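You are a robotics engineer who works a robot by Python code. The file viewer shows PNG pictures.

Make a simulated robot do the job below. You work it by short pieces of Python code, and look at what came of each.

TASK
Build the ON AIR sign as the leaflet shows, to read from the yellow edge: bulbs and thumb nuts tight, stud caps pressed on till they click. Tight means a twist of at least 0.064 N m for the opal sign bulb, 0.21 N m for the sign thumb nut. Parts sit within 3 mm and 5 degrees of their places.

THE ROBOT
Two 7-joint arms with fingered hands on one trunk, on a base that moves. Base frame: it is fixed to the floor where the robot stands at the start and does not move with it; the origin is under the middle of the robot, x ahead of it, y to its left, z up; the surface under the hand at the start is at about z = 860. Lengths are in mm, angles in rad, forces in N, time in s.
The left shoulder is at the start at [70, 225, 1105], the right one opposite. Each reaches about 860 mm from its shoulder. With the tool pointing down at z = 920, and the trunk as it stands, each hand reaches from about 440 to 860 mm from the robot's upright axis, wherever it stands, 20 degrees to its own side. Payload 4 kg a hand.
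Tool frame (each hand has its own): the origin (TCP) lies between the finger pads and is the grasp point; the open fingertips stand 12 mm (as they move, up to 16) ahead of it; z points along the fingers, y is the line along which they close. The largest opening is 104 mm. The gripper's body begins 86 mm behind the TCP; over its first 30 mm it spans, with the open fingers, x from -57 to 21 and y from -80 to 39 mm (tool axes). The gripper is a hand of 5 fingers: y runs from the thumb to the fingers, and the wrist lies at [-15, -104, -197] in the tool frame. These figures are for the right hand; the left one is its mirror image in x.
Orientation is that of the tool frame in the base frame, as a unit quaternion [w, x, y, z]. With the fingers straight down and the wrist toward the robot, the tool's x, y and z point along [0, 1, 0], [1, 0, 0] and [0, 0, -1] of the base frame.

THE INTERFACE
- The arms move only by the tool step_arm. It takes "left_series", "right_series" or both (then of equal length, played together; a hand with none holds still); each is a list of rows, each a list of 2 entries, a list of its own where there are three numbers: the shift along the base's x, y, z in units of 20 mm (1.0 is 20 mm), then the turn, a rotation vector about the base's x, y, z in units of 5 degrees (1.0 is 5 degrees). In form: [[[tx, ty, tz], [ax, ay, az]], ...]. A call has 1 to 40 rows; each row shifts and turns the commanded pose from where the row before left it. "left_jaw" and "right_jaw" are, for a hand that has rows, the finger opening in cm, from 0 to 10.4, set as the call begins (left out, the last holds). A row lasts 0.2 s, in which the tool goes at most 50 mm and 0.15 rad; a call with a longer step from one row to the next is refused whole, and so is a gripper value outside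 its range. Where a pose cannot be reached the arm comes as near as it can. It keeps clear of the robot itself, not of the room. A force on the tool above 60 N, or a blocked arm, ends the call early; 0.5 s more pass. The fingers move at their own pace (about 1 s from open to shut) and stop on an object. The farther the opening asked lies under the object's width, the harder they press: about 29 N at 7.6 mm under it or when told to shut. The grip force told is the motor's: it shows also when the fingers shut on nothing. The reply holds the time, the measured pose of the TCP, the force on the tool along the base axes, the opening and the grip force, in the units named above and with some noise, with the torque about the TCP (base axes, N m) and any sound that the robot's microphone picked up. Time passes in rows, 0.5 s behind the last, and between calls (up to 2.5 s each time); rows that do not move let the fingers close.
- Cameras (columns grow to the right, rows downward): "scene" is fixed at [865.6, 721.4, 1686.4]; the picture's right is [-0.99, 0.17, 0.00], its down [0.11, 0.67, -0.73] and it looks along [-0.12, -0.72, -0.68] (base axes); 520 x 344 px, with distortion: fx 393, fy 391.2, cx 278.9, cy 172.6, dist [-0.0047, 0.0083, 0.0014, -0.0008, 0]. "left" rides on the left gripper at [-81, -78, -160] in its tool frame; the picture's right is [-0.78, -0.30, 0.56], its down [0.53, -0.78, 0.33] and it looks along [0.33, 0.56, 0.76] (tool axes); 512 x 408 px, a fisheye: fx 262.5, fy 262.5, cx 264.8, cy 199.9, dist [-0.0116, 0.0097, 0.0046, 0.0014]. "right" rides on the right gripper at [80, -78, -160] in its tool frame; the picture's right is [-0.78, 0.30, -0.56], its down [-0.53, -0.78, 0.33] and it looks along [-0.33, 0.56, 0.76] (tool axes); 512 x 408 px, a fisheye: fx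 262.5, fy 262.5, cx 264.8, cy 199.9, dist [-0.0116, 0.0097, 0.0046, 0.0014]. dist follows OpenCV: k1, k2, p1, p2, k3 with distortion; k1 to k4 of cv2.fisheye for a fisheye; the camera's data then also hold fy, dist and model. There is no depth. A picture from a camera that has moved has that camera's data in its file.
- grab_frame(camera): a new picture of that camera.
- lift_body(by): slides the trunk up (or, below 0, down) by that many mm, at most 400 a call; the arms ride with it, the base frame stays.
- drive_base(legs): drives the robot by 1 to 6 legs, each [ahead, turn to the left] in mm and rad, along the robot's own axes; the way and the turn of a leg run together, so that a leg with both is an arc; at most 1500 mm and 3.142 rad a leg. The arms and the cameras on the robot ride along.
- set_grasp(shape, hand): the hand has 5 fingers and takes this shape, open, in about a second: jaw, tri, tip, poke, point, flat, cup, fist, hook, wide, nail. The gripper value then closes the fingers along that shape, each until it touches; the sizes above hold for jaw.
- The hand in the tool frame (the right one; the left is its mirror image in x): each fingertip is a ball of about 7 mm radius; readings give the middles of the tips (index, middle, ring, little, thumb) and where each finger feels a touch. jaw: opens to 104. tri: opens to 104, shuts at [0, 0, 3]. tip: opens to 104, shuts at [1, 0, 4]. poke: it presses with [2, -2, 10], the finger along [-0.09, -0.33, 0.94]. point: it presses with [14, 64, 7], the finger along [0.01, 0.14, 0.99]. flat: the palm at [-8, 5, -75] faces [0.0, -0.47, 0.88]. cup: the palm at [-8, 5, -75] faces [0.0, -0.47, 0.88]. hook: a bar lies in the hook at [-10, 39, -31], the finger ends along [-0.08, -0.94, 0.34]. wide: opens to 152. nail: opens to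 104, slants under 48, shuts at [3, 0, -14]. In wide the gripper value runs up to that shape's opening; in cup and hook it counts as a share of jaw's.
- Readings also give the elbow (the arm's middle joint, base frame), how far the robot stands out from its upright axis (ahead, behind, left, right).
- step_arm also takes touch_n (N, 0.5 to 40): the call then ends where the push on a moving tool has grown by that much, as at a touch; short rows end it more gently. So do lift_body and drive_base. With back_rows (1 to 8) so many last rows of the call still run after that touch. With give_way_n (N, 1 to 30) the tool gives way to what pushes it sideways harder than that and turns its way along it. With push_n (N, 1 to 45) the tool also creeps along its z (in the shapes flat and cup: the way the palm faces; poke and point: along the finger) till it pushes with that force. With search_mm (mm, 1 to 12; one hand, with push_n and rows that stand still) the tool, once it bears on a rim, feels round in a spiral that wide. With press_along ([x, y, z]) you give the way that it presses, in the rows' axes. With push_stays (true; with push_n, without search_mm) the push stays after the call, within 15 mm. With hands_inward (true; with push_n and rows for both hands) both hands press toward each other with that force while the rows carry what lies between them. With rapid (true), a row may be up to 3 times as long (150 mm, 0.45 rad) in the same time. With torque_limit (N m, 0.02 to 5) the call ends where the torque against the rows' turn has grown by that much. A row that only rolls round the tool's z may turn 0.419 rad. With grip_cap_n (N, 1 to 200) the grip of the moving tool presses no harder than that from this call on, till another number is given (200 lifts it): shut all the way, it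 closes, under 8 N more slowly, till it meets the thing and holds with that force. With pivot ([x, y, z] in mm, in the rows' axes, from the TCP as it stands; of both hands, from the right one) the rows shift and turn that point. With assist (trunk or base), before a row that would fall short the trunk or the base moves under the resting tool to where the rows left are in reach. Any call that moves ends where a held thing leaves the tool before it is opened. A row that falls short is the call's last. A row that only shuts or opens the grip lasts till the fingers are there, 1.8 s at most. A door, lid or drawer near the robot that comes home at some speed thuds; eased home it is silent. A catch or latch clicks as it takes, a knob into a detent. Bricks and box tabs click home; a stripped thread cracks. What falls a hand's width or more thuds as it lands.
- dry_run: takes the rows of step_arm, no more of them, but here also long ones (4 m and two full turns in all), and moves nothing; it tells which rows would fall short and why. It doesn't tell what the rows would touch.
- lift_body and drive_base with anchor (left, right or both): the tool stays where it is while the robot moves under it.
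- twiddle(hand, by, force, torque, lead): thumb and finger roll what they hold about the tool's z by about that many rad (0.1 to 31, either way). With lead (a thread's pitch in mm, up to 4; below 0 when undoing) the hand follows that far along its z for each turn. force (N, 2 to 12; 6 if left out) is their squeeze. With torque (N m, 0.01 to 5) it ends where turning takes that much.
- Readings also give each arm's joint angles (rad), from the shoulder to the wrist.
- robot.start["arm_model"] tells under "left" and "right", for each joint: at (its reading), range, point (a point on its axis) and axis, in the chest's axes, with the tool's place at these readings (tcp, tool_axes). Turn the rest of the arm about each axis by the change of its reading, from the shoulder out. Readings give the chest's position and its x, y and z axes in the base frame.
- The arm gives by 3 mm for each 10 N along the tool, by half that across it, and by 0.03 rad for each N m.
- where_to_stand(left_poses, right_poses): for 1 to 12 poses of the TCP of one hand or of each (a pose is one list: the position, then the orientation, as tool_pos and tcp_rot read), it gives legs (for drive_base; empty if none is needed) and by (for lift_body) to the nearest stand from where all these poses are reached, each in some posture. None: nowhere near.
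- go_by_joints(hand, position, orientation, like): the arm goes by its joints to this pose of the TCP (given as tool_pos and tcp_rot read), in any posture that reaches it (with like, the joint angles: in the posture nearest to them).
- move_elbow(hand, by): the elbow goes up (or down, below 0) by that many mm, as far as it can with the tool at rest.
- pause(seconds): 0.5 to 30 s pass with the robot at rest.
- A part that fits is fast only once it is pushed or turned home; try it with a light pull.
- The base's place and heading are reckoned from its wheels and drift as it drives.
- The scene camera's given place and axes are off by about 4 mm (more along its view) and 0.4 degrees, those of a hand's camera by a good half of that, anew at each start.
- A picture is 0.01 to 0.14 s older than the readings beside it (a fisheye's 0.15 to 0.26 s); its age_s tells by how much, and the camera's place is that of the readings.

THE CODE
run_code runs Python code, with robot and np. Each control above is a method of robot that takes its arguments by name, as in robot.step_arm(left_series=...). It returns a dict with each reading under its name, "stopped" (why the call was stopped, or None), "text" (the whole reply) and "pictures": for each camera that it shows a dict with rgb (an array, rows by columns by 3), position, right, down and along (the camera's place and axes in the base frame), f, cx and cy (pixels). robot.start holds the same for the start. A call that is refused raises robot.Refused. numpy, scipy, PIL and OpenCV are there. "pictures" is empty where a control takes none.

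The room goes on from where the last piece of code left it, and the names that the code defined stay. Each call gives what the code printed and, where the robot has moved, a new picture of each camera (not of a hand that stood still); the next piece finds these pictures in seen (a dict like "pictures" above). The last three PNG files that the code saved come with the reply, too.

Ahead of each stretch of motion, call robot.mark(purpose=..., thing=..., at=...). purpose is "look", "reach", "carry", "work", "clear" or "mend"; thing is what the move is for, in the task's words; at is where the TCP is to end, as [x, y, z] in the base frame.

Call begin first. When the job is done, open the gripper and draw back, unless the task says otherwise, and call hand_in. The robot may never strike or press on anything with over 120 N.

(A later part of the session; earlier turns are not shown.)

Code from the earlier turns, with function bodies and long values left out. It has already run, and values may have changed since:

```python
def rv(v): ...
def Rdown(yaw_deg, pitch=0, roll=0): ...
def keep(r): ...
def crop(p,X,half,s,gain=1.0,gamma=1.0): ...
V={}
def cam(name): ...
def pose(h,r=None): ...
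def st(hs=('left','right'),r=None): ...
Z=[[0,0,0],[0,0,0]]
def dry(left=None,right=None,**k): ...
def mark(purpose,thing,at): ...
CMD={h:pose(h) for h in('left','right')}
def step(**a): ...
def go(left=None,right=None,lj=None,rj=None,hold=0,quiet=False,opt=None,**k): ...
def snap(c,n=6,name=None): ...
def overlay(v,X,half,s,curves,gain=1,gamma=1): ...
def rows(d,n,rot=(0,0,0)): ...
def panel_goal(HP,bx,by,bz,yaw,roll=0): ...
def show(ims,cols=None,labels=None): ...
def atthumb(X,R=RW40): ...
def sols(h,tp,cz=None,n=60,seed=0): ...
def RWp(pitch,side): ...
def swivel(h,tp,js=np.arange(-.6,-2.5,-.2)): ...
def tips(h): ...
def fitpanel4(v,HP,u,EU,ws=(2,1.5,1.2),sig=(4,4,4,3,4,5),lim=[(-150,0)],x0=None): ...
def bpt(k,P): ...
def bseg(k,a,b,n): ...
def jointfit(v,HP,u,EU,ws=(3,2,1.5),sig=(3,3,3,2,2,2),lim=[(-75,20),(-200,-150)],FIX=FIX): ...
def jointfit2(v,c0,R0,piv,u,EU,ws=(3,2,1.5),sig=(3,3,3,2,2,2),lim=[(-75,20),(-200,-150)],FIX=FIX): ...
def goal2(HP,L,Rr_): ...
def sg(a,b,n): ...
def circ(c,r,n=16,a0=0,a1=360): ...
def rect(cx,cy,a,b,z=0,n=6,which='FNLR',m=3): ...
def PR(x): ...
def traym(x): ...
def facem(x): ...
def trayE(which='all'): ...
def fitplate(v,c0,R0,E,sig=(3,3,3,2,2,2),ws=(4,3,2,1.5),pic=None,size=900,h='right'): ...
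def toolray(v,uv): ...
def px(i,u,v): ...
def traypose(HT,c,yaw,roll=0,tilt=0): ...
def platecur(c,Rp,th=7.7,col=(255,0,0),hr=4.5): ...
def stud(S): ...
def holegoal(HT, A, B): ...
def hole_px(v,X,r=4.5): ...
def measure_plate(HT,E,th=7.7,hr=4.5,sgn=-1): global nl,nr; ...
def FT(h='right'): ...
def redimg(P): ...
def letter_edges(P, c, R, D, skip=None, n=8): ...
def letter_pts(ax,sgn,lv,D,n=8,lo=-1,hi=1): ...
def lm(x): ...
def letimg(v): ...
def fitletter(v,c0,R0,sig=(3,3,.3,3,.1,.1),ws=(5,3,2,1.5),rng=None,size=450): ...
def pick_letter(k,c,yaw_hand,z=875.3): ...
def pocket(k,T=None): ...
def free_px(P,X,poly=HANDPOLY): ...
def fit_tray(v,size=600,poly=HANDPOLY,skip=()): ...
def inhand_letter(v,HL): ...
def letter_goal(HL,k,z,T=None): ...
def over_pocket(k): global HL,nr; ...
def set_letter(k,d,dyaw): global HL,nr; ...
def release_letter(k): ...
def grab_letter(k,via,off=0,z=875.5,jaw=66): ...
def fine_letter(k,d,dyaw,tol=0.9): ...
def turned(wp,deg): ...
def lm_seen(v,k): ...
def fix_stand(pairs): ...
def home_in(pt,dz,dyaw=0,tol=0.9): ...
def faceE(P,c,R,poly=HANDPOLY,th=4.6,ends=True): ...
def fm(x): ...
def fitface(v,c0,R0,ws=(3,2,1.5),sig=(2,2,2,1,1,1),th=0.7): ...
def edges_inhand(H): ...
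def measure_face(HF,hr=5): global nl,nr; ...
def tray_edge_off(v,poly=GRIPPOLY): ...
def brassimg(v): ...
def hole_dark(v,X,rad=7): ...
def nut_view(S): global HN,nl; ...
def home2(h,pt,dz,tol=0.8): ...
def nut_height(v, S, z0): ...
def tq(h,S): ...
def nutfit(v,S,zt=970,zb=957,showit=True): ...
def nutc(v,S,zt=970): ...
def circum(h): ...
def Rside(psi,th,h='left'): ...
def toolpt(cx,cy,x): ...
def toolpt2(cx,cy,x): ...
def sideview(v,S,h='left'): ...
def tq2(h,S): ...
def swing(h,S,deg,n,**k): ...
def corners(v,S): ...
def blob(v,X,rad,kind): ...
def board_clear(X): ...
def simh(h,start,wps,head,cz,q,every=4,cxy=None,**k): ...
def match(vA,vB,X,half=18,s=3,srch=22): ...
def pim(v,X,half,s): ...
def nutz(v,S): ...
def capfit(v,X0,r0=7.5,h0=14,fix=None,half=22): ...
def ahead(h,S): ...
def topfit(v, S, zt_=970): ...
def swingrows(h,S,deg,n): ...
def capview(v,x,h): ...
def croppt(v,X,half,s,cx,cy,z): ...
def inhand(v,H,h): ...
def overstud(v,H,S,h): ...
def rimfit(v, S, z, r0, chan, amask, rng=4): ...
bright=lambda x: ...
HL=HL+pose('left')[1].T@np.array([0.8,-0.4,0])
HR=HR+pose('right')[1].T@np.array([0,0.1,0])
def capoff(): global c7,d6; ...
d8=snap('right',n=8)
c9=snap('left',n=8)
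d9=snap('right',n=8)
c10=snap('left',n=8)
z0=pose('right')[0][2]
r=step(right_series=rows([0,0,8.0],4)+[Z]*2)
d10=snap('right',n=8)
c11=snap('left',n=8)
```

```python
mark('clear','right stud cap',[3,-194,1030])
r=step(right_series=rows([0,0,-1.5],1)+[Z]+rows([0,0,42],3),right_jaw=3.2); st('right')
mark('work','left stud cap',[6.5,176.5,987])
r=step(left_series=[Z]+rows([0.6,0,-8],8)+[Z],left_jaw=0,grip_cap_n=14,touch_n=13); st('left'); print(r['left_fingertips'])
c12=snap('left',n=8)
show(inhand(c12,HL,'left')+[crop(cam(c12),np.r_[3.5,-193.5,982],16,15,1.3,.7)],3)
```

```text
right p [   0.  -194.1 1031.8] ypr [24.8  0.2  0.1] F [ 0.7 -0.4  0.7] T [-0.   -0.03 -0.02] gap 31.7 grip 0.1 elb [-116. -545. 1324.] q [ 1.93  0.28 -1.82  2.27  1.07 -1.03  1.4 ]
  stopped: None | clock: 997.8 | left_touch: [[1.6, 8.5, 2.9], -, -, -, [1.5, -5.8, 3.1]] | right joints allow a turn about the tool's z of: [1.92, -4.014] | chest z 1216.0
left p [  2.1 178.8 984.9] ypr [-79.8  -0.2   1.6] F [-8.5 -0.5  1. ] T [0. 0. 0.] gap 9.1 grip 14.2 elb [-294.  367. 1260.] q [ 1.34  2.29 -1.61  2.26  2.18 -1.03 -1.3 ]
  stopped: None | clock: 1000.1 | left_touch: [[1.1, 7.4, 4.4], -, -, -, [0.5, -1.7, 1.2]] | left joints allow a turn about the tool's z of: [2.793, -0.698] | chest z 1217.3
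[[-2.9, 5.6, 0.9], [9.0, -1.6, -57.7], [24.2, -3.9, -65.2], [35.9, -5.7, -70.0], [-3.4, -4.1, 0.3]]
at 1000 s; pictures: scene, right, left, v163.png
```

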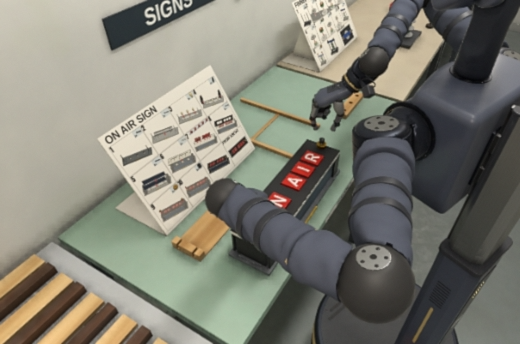

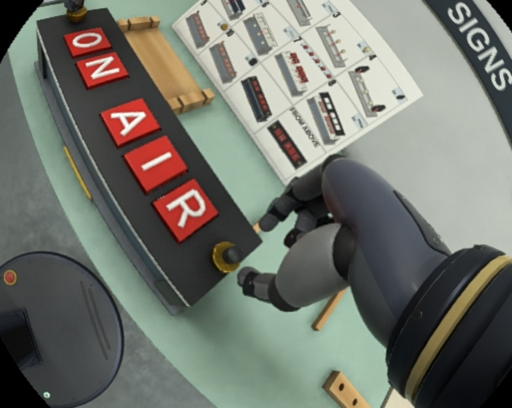

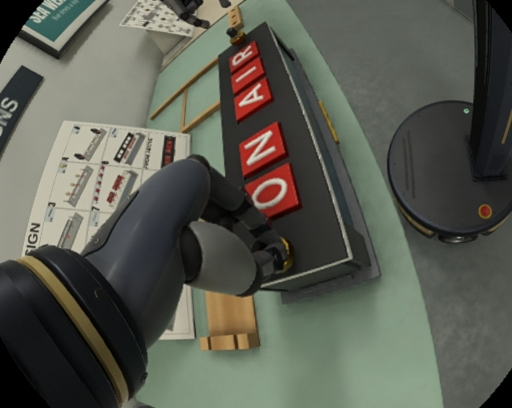

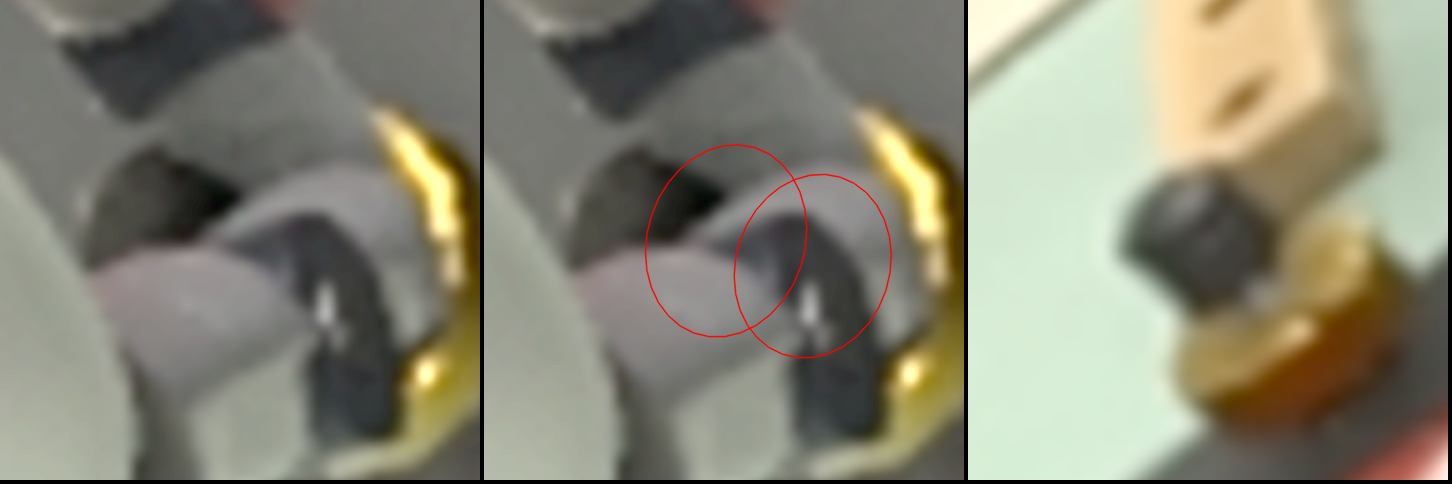

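```python
mark('mend','left stud cap',[9,176.5,989])
r=step(left_series=[Z]*2,left_jaw=3.0); st('left'); print(CMD['left'][0]-pose('left')[0])
c13=snap('left',n=8); d11=snap('right',n=8)
S_=np.array([9.6,176.3])
cur=[(circ(np.r_[S_,z],7.4,32),(255,0,0)) for z in (988,976)]+[(circ(np.r_[S_,971],14.7,32),(0,255,255))]
show([crop(cam(c13),np.r_[S_,980],40,8,1.4,.7),overlay(c13,np.r_[S_,980],40,8,cur,1.4,.7),crop(cam(d11),np.r_[S_,980],16,20,1.3,.7)],3)
```

```text
left p [  4.2 176.8 983.9] ypr [-79.9  -0.2   1.6] F [0.2 0.1 0.1] T [ 0.    0.   -0.01] gap 29.9 grip 0.0 elb [-294.  367. 1260.] q [ 1.34  2.29 -1.61  2.27  2.18 -1.03 -1.3 ]
  stopped: None | clock: 1002.0 | left_mean force: [-1.71, 2.15, -0.05] | right_mean force: [-0.02, -0.1, 0.03] | left joints allow a turn about the tool's z of: [2.793, -0.698] | chest z 1216.1
[0.67652322 0.06437544 0.2       ]
at 1002 s; pictures: scene, left, v164.png
```

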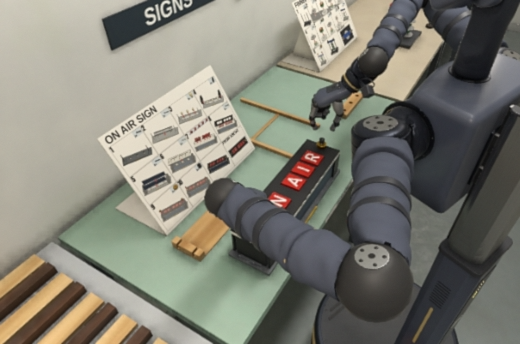

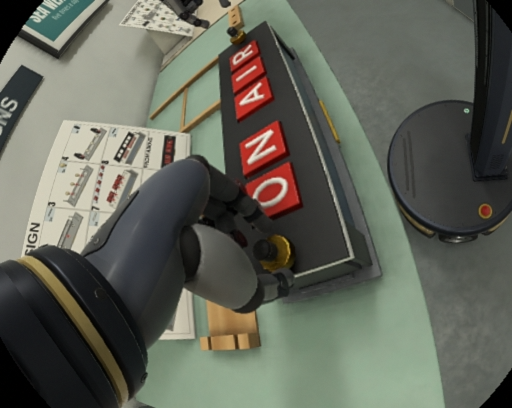

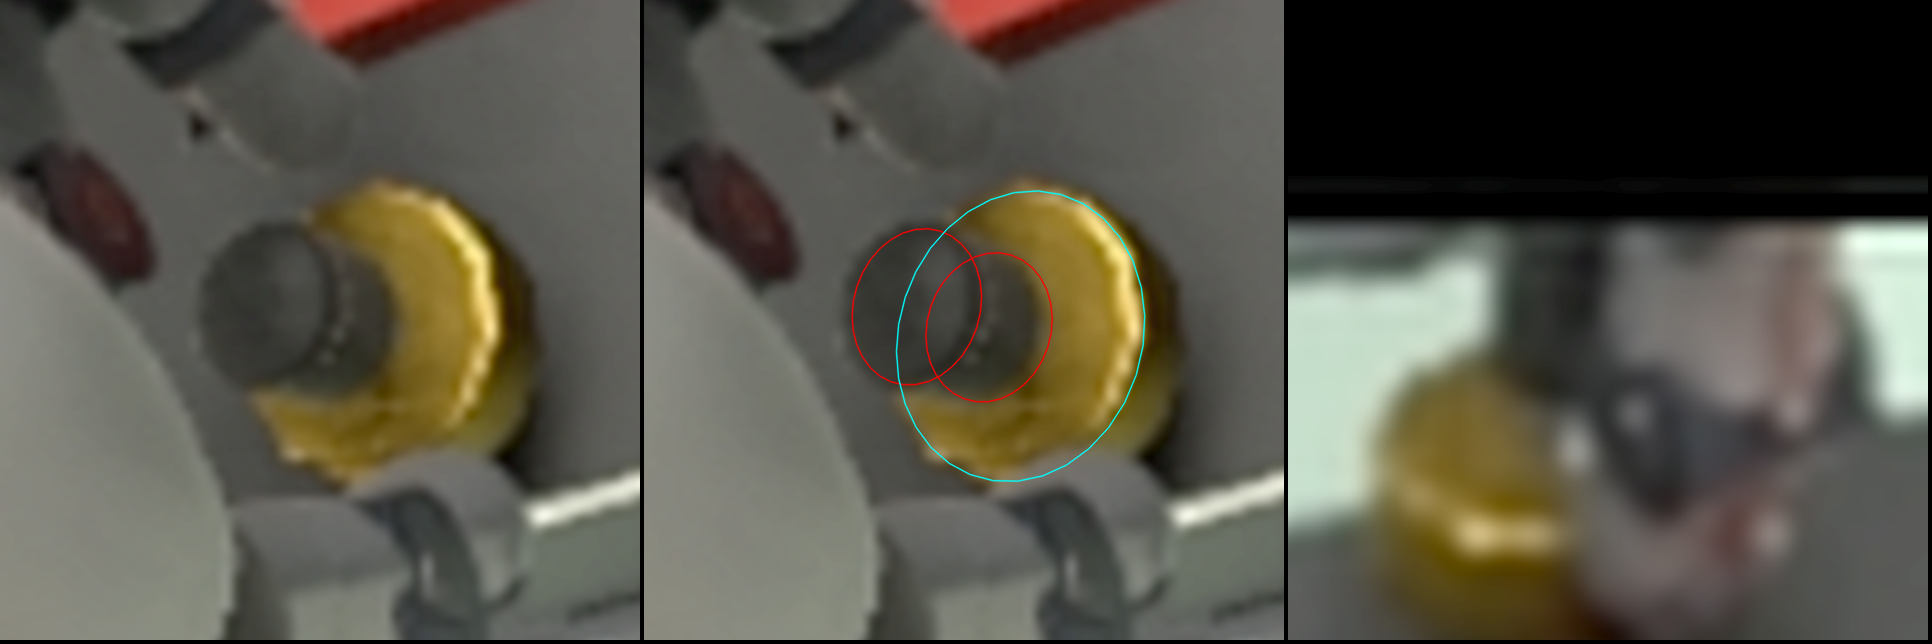

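```python
RL0=Rdown(-80)
mark('reach','left stud cap',[8.9,176,989])
r=go(left=[(np.array([8.9,176.3,989.0]),RL0)],hold=2)
c14=snap('left',n=8)
def leftcap(v):
    S_=rimfit(v,[10,176.2],971,14.7,bright,lambda a:-110<a<60); p,R=V[v]['pose']
    print('axis in tool',np.round(R.T@(np.r_[S_,p[2]]-p),1),'cmd-pose',np.round(CMD['left'][0]-p,1))
    T=[p+R@np.array(V[v]['r']['left_fingertips'][i]) for i in (0,4)]
    cur=[(circ(np.r_[S_,z],7.4,32),(255,0,0)) for z in (988,976)]+[(circ(np.r_[S_,971],14.7,32),(0,255,255))]+[(circ(t,7,24),(0,255,0)) for t in T]
    show([crop(cam(v),np.r_[S_,982],42,8,1.4,.7),overlay(v,np.r_[S_,982],42,8,cur,1.4,.7)],2); return S_
S_=leftcap(c14)
```

```text
left p [  9.  175.7 990.4] ypr [-79.9  -0.1   0.1] F [-1.  -1.5 -0.5] T [-0.03 -0.03  0.03] gap 29.5 grip 0.0 elb [-285.  372. 1263.] q [ 1.34  2.25 -1.58  2.24  2.2  -1.06 -1.27]
  stopped: None | clock: 1002.9 | left_mean force: [-0.17, 0.12, 0.09] | right_mean force: [0.26, -0.02, 0.19] | left joints allow a turn about the tool's z of: [2.793, -0.698] | chest z 1216.1
L_261 centre [  9.1 174.5] r 15.3 rms 0.74
axis in tool [-0.1  1.3 -0. ] cmd-pose [-0.1  0.6 -1.4]
at 1003 s; pictures: scene, left, v165.png
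```

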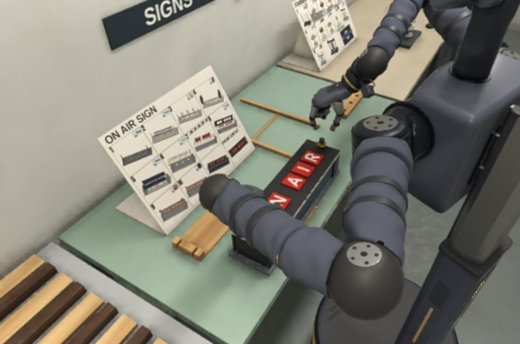

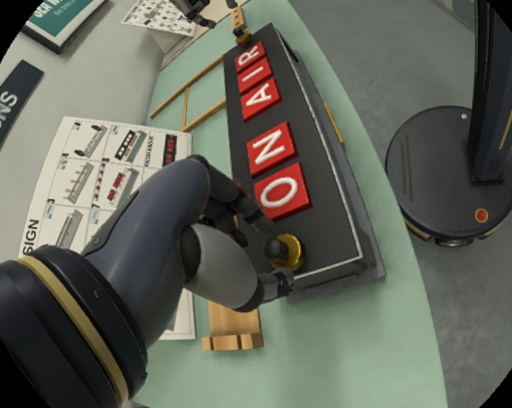

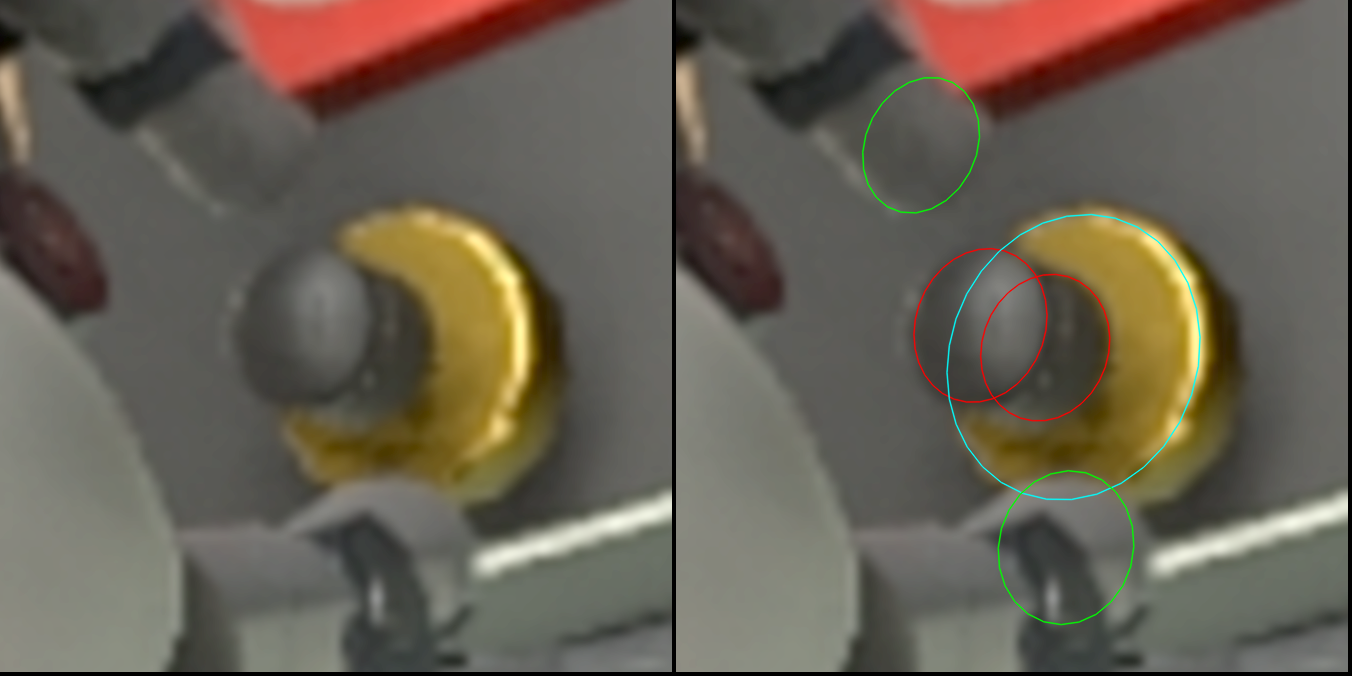

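```python
r=step(left_series=rows([-1.0,-0.6,-0.5],1)+[Z]*4,left_jaw=0,grip_cap_n=8); st('left'); print(r['left_fingertips'])
c15=snap('left',n=6); S_=leftcap(c15)
```

```text
left p [  8.3 175.  988.2] ypr [-79.9  -0.1   0.1] F [-0.4 -1.5 -0.1] T [-0.02 -0.01 -0.01] gap 10.8 grip 8.2 elb [-285.  372. 1263.] q [ 1.34  2.26 -1.58  2.24  2.2  -1.05 -1.28]
  stopped: None | clock: 1004.3 | left_mean force: [-0.56, -0.72, 0.33] | left_touch: [[-0.1, 6.6, 3.6], -, -, -, [0.2, -8.7, 2.4]] | right_mean force: [-0.01, 0.13, 0.13] | left joints allow a turn about the tool's z of: [2.269, -0.698] | chest z 1216.1
[[-0.5, 11.2, 4.1], [9.4, -3.4, -50.9], [25.0, -7.0, -58.6], [36.7, -8.6, -65.9], [-0.5, -14.0, 3.5]]
L_262 centre [  9.2 175.5] r 15.04 rms 0.98
axis in tool [ 0.9 -0.3  0. ] cmd-pose [-0.4  0.7  0.3]
at 1004 s; pictures: scene, left, v166.png
```

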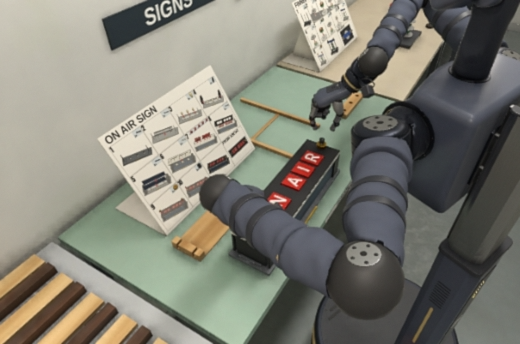

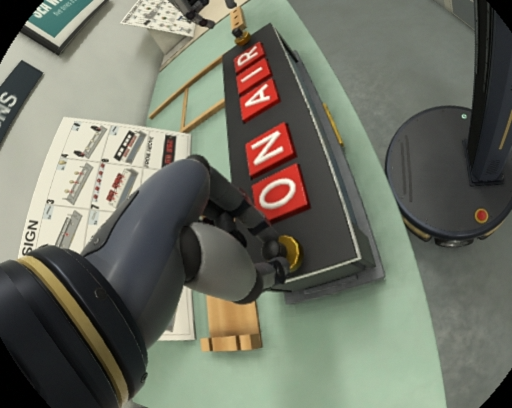

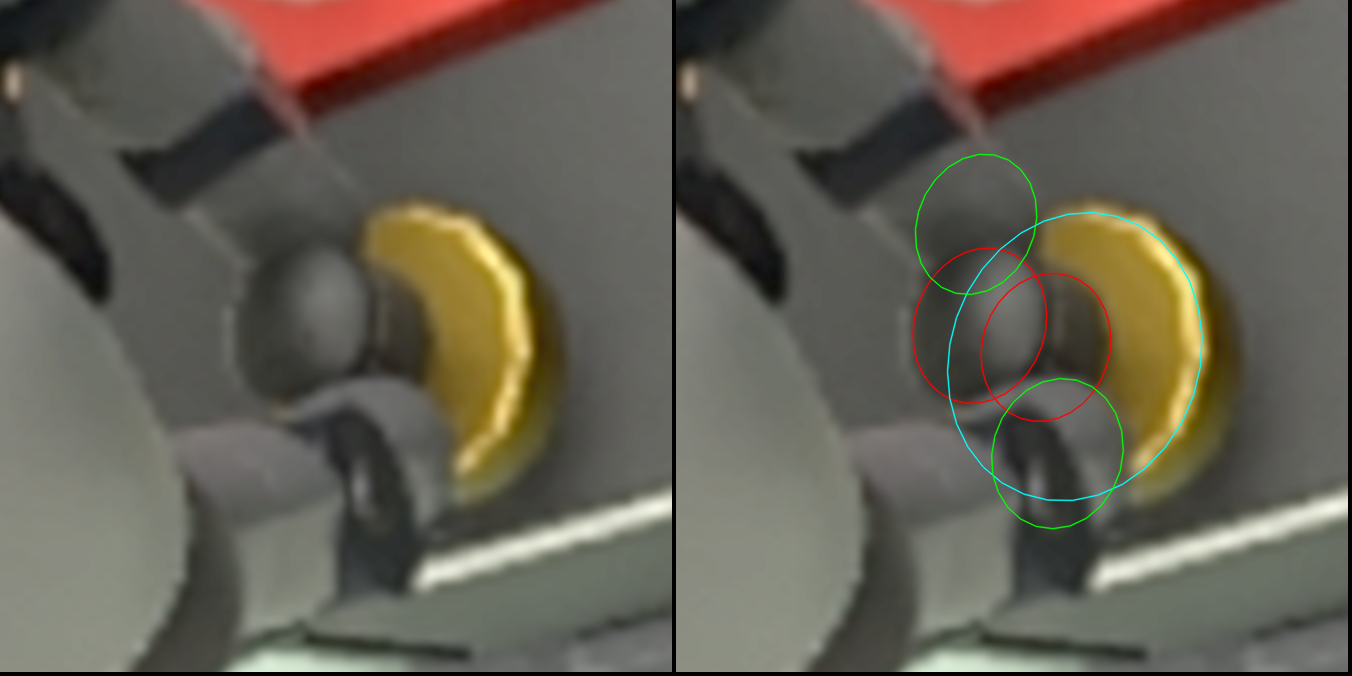

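```python
mark('work','left stud cap',[8.5,175.5,986])
r=step(left_series=[Z]+rows([0.3,0,-6],6)+[Z],left_jaw=0,grip_cap_n=14,touch_n=13); st('left'); print(r['left_fingertips'])
c16=snap('left',n=6); S_=leftcap(c16)
```

```text
left p [  0.3 174.2 983.2] ypr [-80.3  -0.1  -0.6] F [-9.2  0.4  2.6] T [0.03 0.01 0.03] gap 6.1 grip 13.8 elb [-285.  368. 1263.] q [ 1.33  2.26 -1.6   2.25  2.19 -1.05 -1.28]
  stopped: stopped in row 8 (left hand): the force on the tool changed by as much as was asked; the commanded pose now lies on the row's line, as far along as the tool got | clock: 1006.9 | left joints allow a turn about the tool's z of: [2.269, -0.698] | stopped in row 8 (left hand): the force on the tool changed by as much as was asked; the commanded pose now lies on the row's line, as far along as the tool got | chest z 1215.3
[[-3.4, -1.7, 0.1], [8.5, -2.4, -59.5], [23.7, -4.6, -66.1], [36.0, -5.2, -71.6], [-1.9, -8.2, 1.2]]
L_263 centre [  9.9 173.2] r 15.7 rms 1.4
axis in tool [ 9.3  2.5 -0.1] cmd-pose [0. 0. 0.]
at 1007 s; pictures: scene, left, v167.png
```

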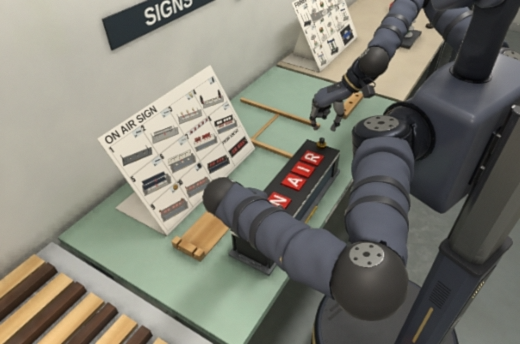

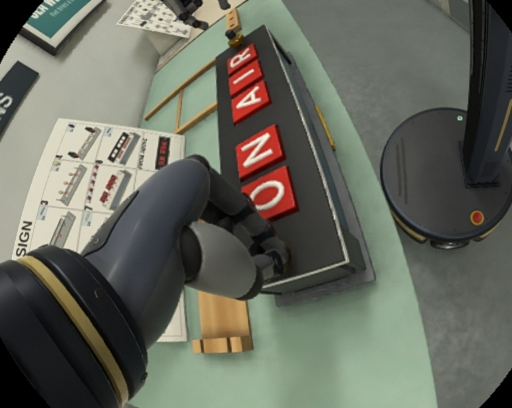

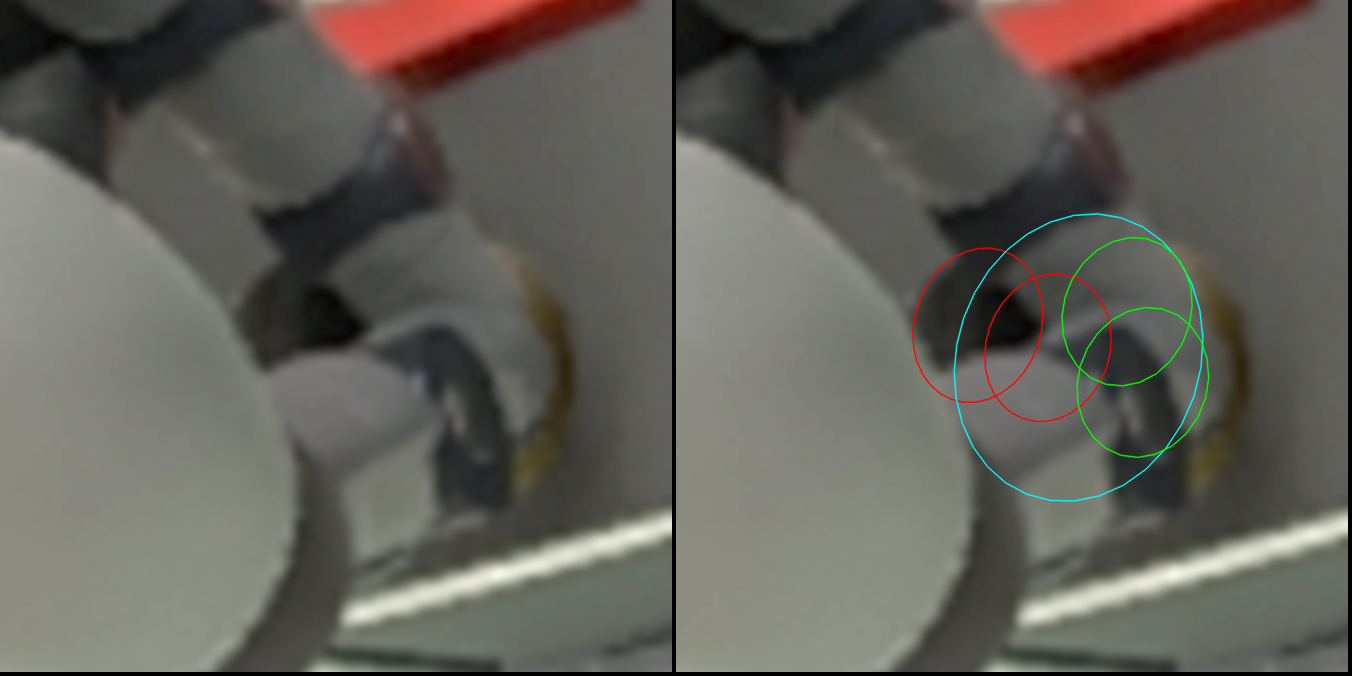

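```python
mark('mend','left stud cap',[8,176,998])
r=step(left_series=[Z]*2,left_jaw=3.0); st('left')
f=np.array([0.09,-0.33,0.94]); f/=np.linalg.norm(f); ax=np.cross(f,[0,0,1.]); Q=rv(ax/np.linalg.norm(ax)*np.arccos(f[2]))
RP=Rdown(-80)@Q; print(RP@f); PP=np.array([-2,-2,10.]); Sc=np.array([8.0,175.9])
pP=np.r_[Sc,1000]-RP@PP
dry(left=[(np.array([5,175.5,1018.]),RL0),(pP+[0,0,12],RP),(pP-[0,0,16],RP)])
r=go(left=[(np.array([5,175.5,1016.]),RL0)],v=20)
c17=snap('left',n=8); S_=leftcap(c17)
```

```text
left p [ -0.1 174.8 983.4] ypr [-80.3  -0.1  -0.6] F [-0.7 -0.3 -0.8] T [0. 0. 0.] gap 30.1 grip 0.0 elb [-288.  368. 1265.] q [ 1.33  2.27 -1.6   2.26  2.2  -1.05 -1.29]
  stopped: None | clock: 1009.4 | left_mean force: [-0.1, 0.89, 0.02] | right_mean force: [0.11, 0.18, 0.15] | left joints allow a turn about the tool's z of: [2.269, -0.698] | chest z 1216.0
[-0. -0. -1.]
6 rows: every row is in reach
left fingertips at the last pose, as now bent (base frame): [[807.0, 111.0, 997.0], [838.0, 140.0, 1035.0], [857.0, 137.0, 1041.0], [868.0, 134.0, 1045.0], [828.0, 149.0, 983.0]]
left p [   7.7  177.1 1016.8] ypr [-79.7   0.2   0.1] F [0.2 0.3 0.8] T [-0.01  0.01  0.  ] gap 30.1 grip 0.1 elb [-290.  365. 1266.] q [ 1.34  2.28 -1.49  2.25  2.25 -1.12 -1.24]
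  stopped: None | clock: 1010.6 | left joints allow a turn about the tool's z of: [2.793, -0.698] | chest z 1216.0
L_264 centre [ 10.8 176.2] r 14.45 rms 0.77
axis in tool [2.9 1.5 0. ] cmd-pose [-2.7 -1.6 -0.8]
at 1011 s; pictures: scene, left, v168.png
```

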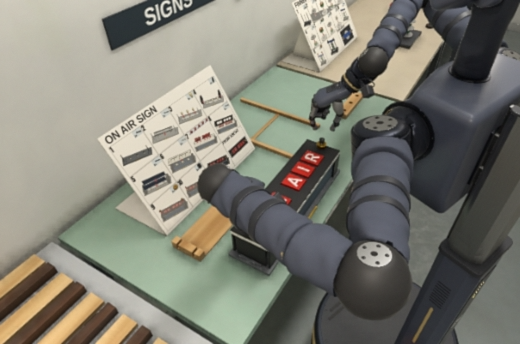

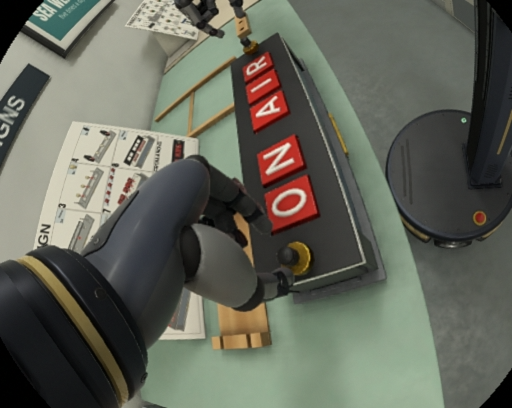

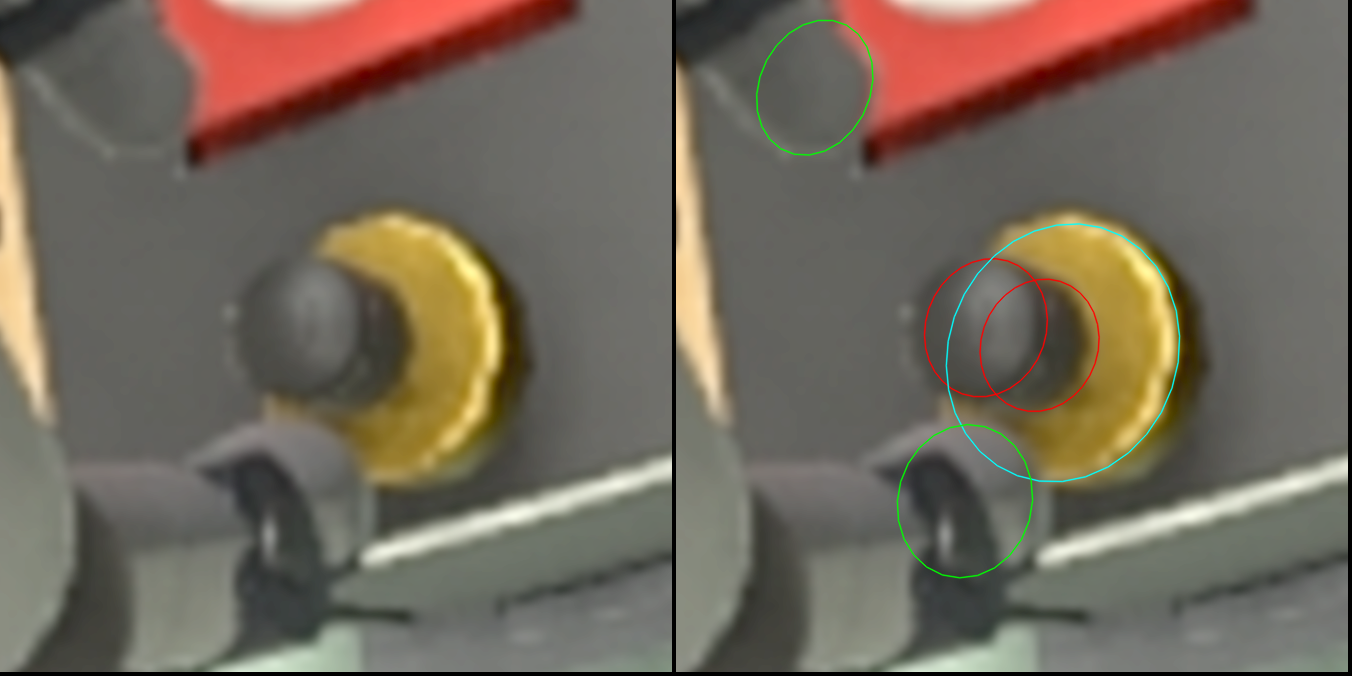

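```python
mark('reach','left stud cap',pP)
keep(robot.set_grasp(shape='poke',hand='left'))
r=go(left=[(pP+[0,0,6],RP),(pP,RP)],hold=2); print(r['left_fingertips'])
c18=snap('left',n=8)
def pokeview(v):
    S_=rimfit(v,[10,176.2],971,14.7,bright,lambda a:-100<a<70); p,R=V[v]['pose']; t=p+R@np.array(V[v]['r']['left_fingertips'][0]); pp=p+R@PP
    print('tip',np.round(t,1),'press pt',np.round(pp,1),'cmd-pose',np.round(CMD['left'][0]-p,1))
    cur=[(circ(np.r_[S_,z],7.4,32),(255,0,0)) for z in (989,977)]+[(circ(np.r_[S_,971],14.7,32),(0,255,255))]+[(circ(t,7,24),(0,255,0)),(circ(pp,1,12),(255,255,0))]
    show([crop(cam(v),np.r_[S_,988],42,8,1.4,.7),overlay(v,np.r_[S_,988],42,8,cur,1.4,.7),crop(cam(snap('right',n=6)),np.r_[S_,988],20,16.8,1.3,.7)],3); return S_
S_=pokeview(c18)
```

```text
left p [  13.7  179.2 1008.4] ypr [-78.9  19.3  -5.4] F [-0.2 -0.4  0.8] T [ 0.01  0.02 -0.01] gap 0.0 grip 0.1 elb [-284.  370. 1228.] q [ 1.49  2.25 -1.73  2.03  2.54 -1.23 -1.51]
  stopped: None | clock: 1013.9 | left_mean force: [0.09, -0.42, 0.08] | right_mean force: [-0.21, 0.06, -0.11] | left joints allow a turn about the tool's z of: [2.269, -1.396] | chest z 1216.0
[[-2.0, 0.1, 3.1], [8.7, -2.7, -47.3], [24.6, -6.6, -55.5], [36.9, -9.0, -62.2], [-6.3, -3.7, -41.5]]
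L_265 centre [  9.2 176.5] r 14.95 rms 0.54
tip [  11.7  177.7 1005.7] press pt [ 11.1 177.3 998.5] cmd-pose [-3.1 -1.4  1.5]
at 1014 s; pictures: scene, left
```

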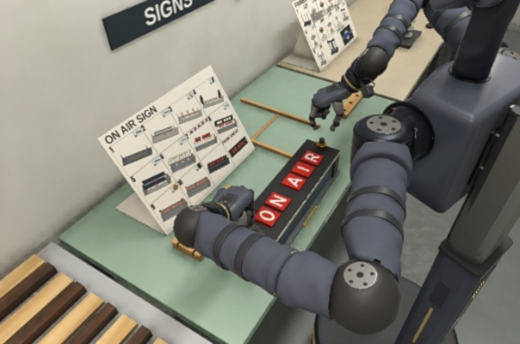

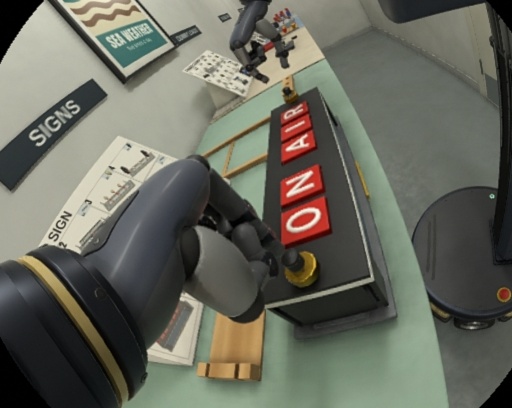

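```python
def pokeview(v):
    S_=rimfit(v,[10,176.2],971,14.7,bright,lambda a:-100<a<70); p,R=V[v]['pose']; t=p+R@np.array(V[v]['r']['left_fingertips'][0]); pp=p+R@PP
    print('tip',np.round(t,1),'press pt',np.round(pp,1),'cmd-pose',np.round(CMD['left'][0]-p,1))
    cur=[(circ(np.r_[S_,z],7.4,32),(255,0,0)) for z in (989,977)]+[(circ(np.r_[S_,971],14.7,32),(0,255,255))]+[(circ(t,7,24),(0,255,0)),(circ(pp,1,12),(255,255,0))]
    show([crop(cam(v),np.r_[S_,988],42,8,1.4,.7),overlay(v,np.r_[S_,988],42,8,cur,1.4,.7),crop(cam(snap('right',n=6)),np.r_[S_,988],21,16,1.3,.7)],3); return S_
S_=pokeview(c18)
```

```text
L_265 centre [  9.2 176.5] r 14.95 rms 0.54
tip [  11.7  177.7 1005.7] press pt [ 11.1 177.3 998.5] cmd-pose [-3.1 -1.4  1.5]
at 1014 s; pictures: none, as the robot has not moved
```

View /workdir/runs/start0/v170.png

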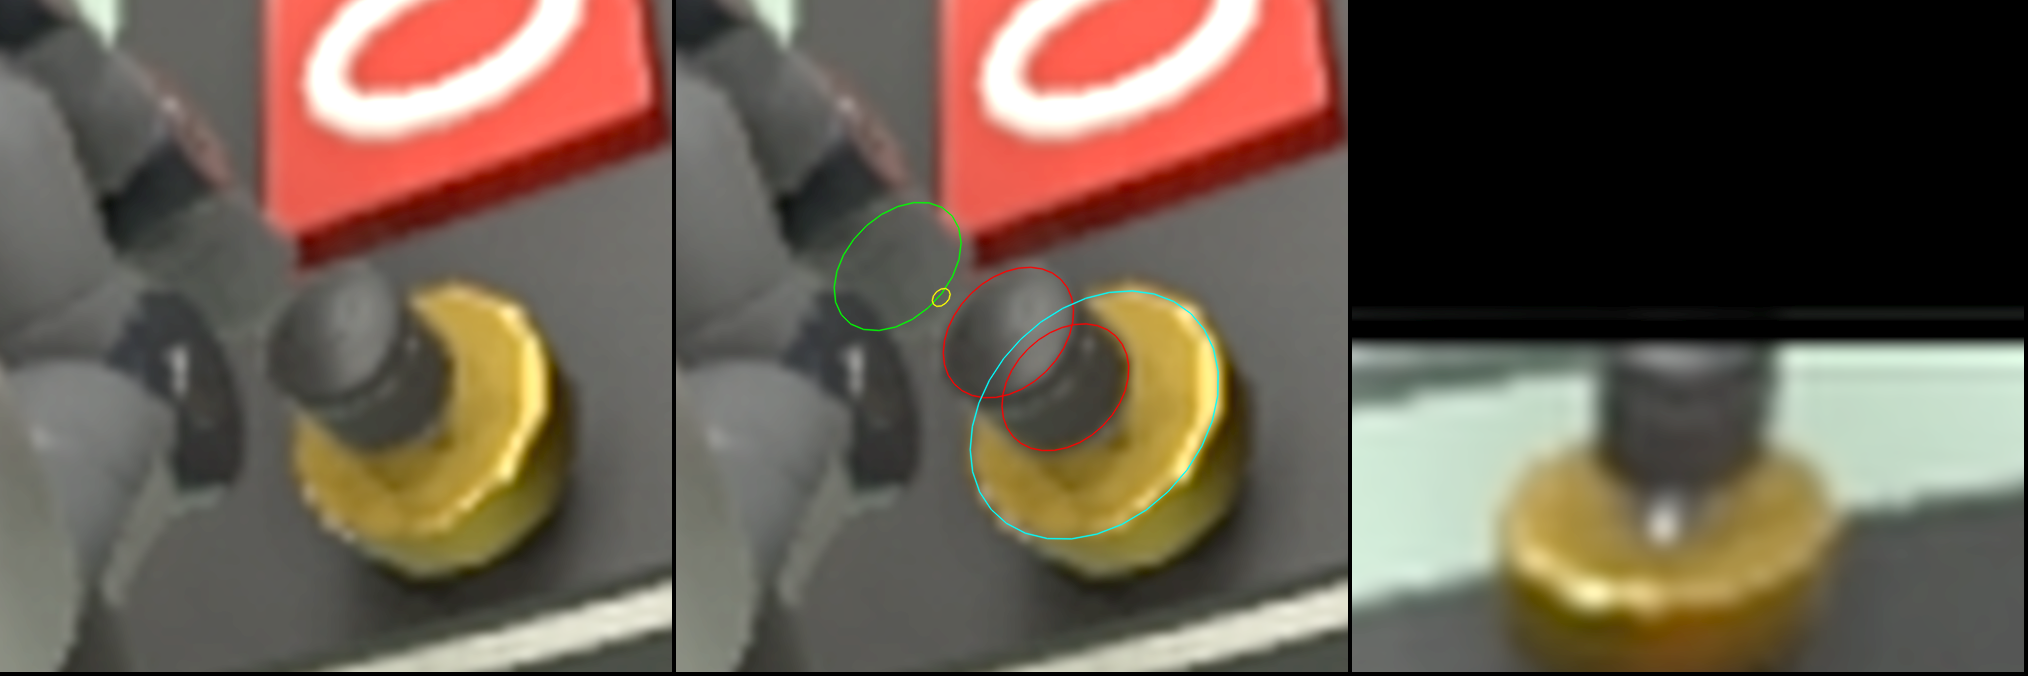

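```python
r=step(left_series=rows([-1.3,-0.2,-6],2)+[Z]*1)
def pokeview(v):
    S_=rimfit(v,[10,176.2],971,14.7,bright,lambda a:-100<a<70); p,R=V[v]['pose']; t=p+R@np.array(V[v]['r']['left_fingertips'][0]); pp=p+R@PP
    print('tip',np.round(t,1),'press pt',np.round(pp,1),'cmd-pose',np.round(CMD['left'][0]-p,1))
    cur=[(circ(np.r_[S_,z],7.4,32),(255,0,0)) for z in (989,977)]+[(circ(np.r_[S_,971],14.7,32),(0,255,255))]+[(circ(t,7,24),(0,255,0)),(circ(pp,1,12),(255,255,0))]
    show([crop(cam(v),np.r_[S_,988],40,8,1.4,.7),overlay(v,np.r_[S_,988],40,8,cur,1.4,.7),crop(cam(snap('right',n=6)),np.r_[S_,978],20,16,1.3,.7)],3); return S_
c19=snap('left',n=8); S_=pokeview(c19)
```

```text
L_268 centre [  9.3 175.9] r 14.65 rms 0.29
tip [   9.3  176.7 1001.3] press pt [  9.9 176.3 993.8] cmd-pose [-3.2 -0.6  0.2]
at 1015 s; pictures: scene, left, v171.png
```

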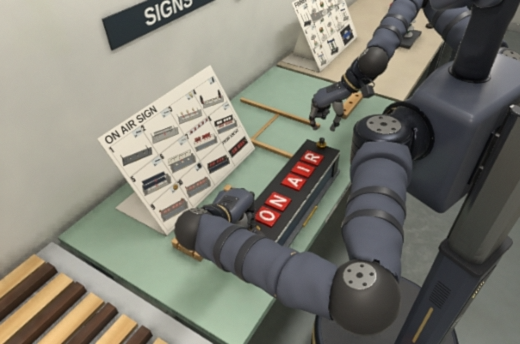

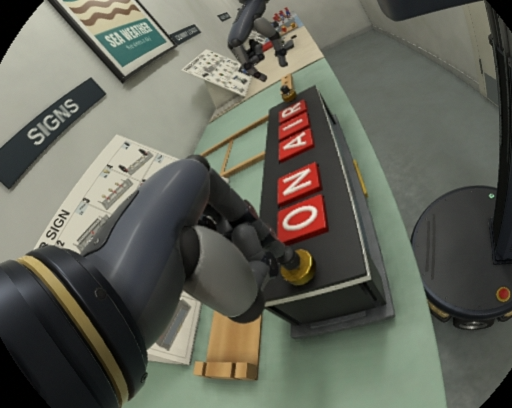

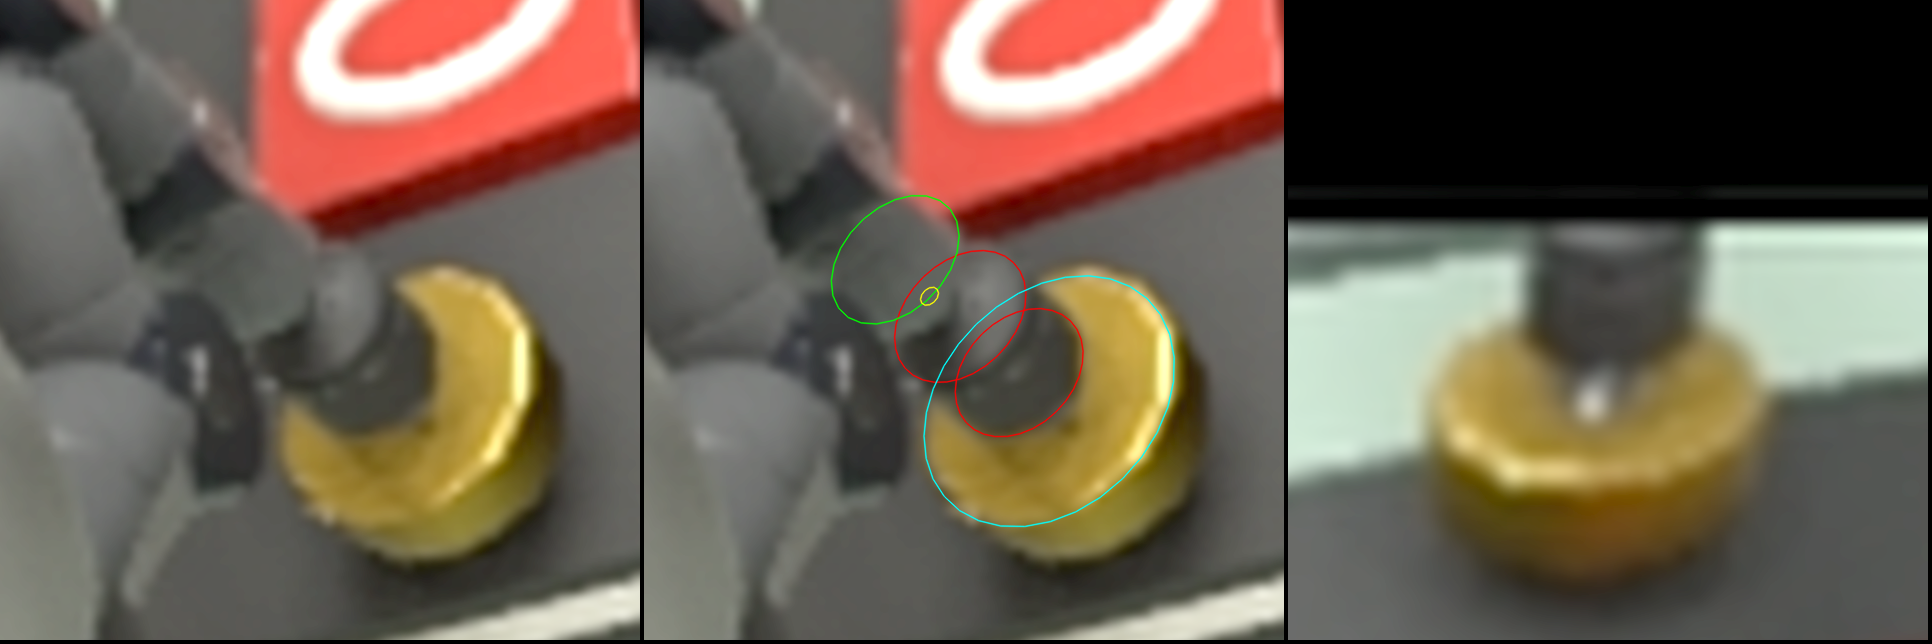

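```python
mark('work','left stud cap',pose('left')[0]-[0,0,7])
r=step(left_series=rows([0,0,-3],1)+rows([0,0,-12],10),touch_n=14); st('left'); print(r['left_fingertips'])
c20=snap('left',n=8); S_=pokeview(c20)
```

```text
left p [  12.   179.1 1000.7] ypr [-78.8  19.4  -5.3] F [-0.8  1.1  2.8] T [-0.02 -0.01  0.02] gap 0.0 grip 0.2 elb [-288.  370. 1228.] q [ 1.5   2.25 -1.77  2.02  2.54 -1.22 -1.54]
  stopped: stopped in row 9 (left hand): the force on the tool changed by as much as was asked; the commanded pose now lies on the row's line, as far along as the tool got | clock: 1016.9 | left_touch: [[-2.7, 0.1, 7.8], -, -, -, -] | left joints allow a turn about the tool's z of: [2.269, -1.396] | heard: snap | stopped in row 9 (left hand): the force on the tool changed by as much as was asked; the commanded pose now lies on the row's line, as far along as the tool got | chest z 1215.9
[[-2.2, 2.0, 3.3], [8.7, -2.7, -47.3], [24.6, -6.6, -55.5], [36.9, -9.0, -62.2], [-6.3, -3.7, -41.5]]
L_270 centre [  9.1 174.1] r 15.28 rms 0.38
tip [ 10.1 175.8 998.5] press pt [  9.4 177.2 990.8] cmd-pose [0. 0. 0.]
at 1017 s; pictures: scene, left, v172.png
```

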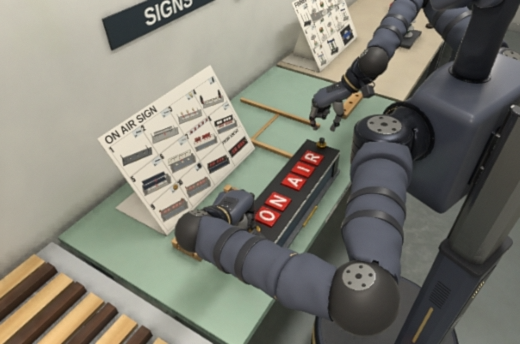

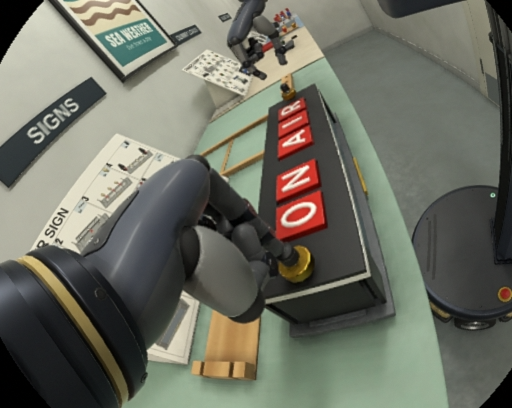

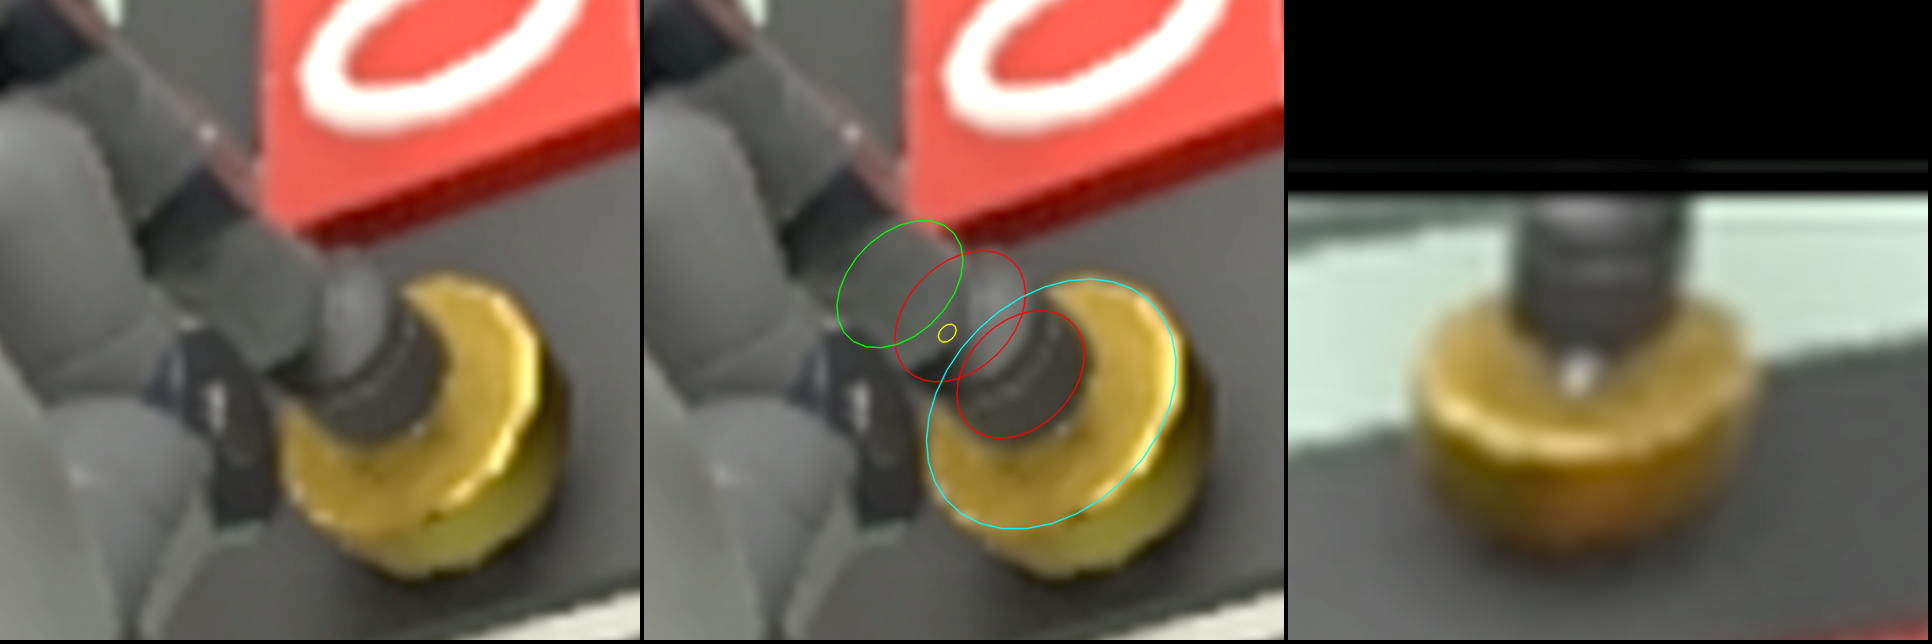

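```python
mark('reach','left stud cap',[8.3,175.3,988])
r=go(left=[(CMD['left'][0]+[0,0,14],RP),(np.array([7.5,175.5,1016.]),RL0)],quiet=True)
keep(robot.set_grasp(shape='tip',hand='left'))
r=go(left=[(np.array([7.9,175.6,988.0]),RL0)],lj=30,v=10,hold=2)
c21=snap('left',n=8); S_=leftcap(c21)
```

```text
left p [  9.  174.6 986.3] ypr [-79.9  -0.3  -0.2] F [-0.6 -0.2 -0.3] T [-0.05 -0.    0.01] gap 32.6 grip 6.8 elb [-281.  371. 1264.] q [ 1.32  2.24 -1.58  2.24  2.2  -1.04 -1.27]
  stopped: None | clock: 1021.4 | left_mean force: [0.09, -0.14, 0.06] | right_mean force: [-0.51, 0.14, 0.03] | left joints allow a turn about the tool's z of: [2.269, -0.698] | chest z 1216.0
L_272 centre [ 10.2 174.9] r 15.3 rms 0.82
axis in tool [ 1.2 -0.2 -0. ] cmd-pose [-1.1  1.   1.7]
at 1021 s; pictures: scene, left, v173.png
```

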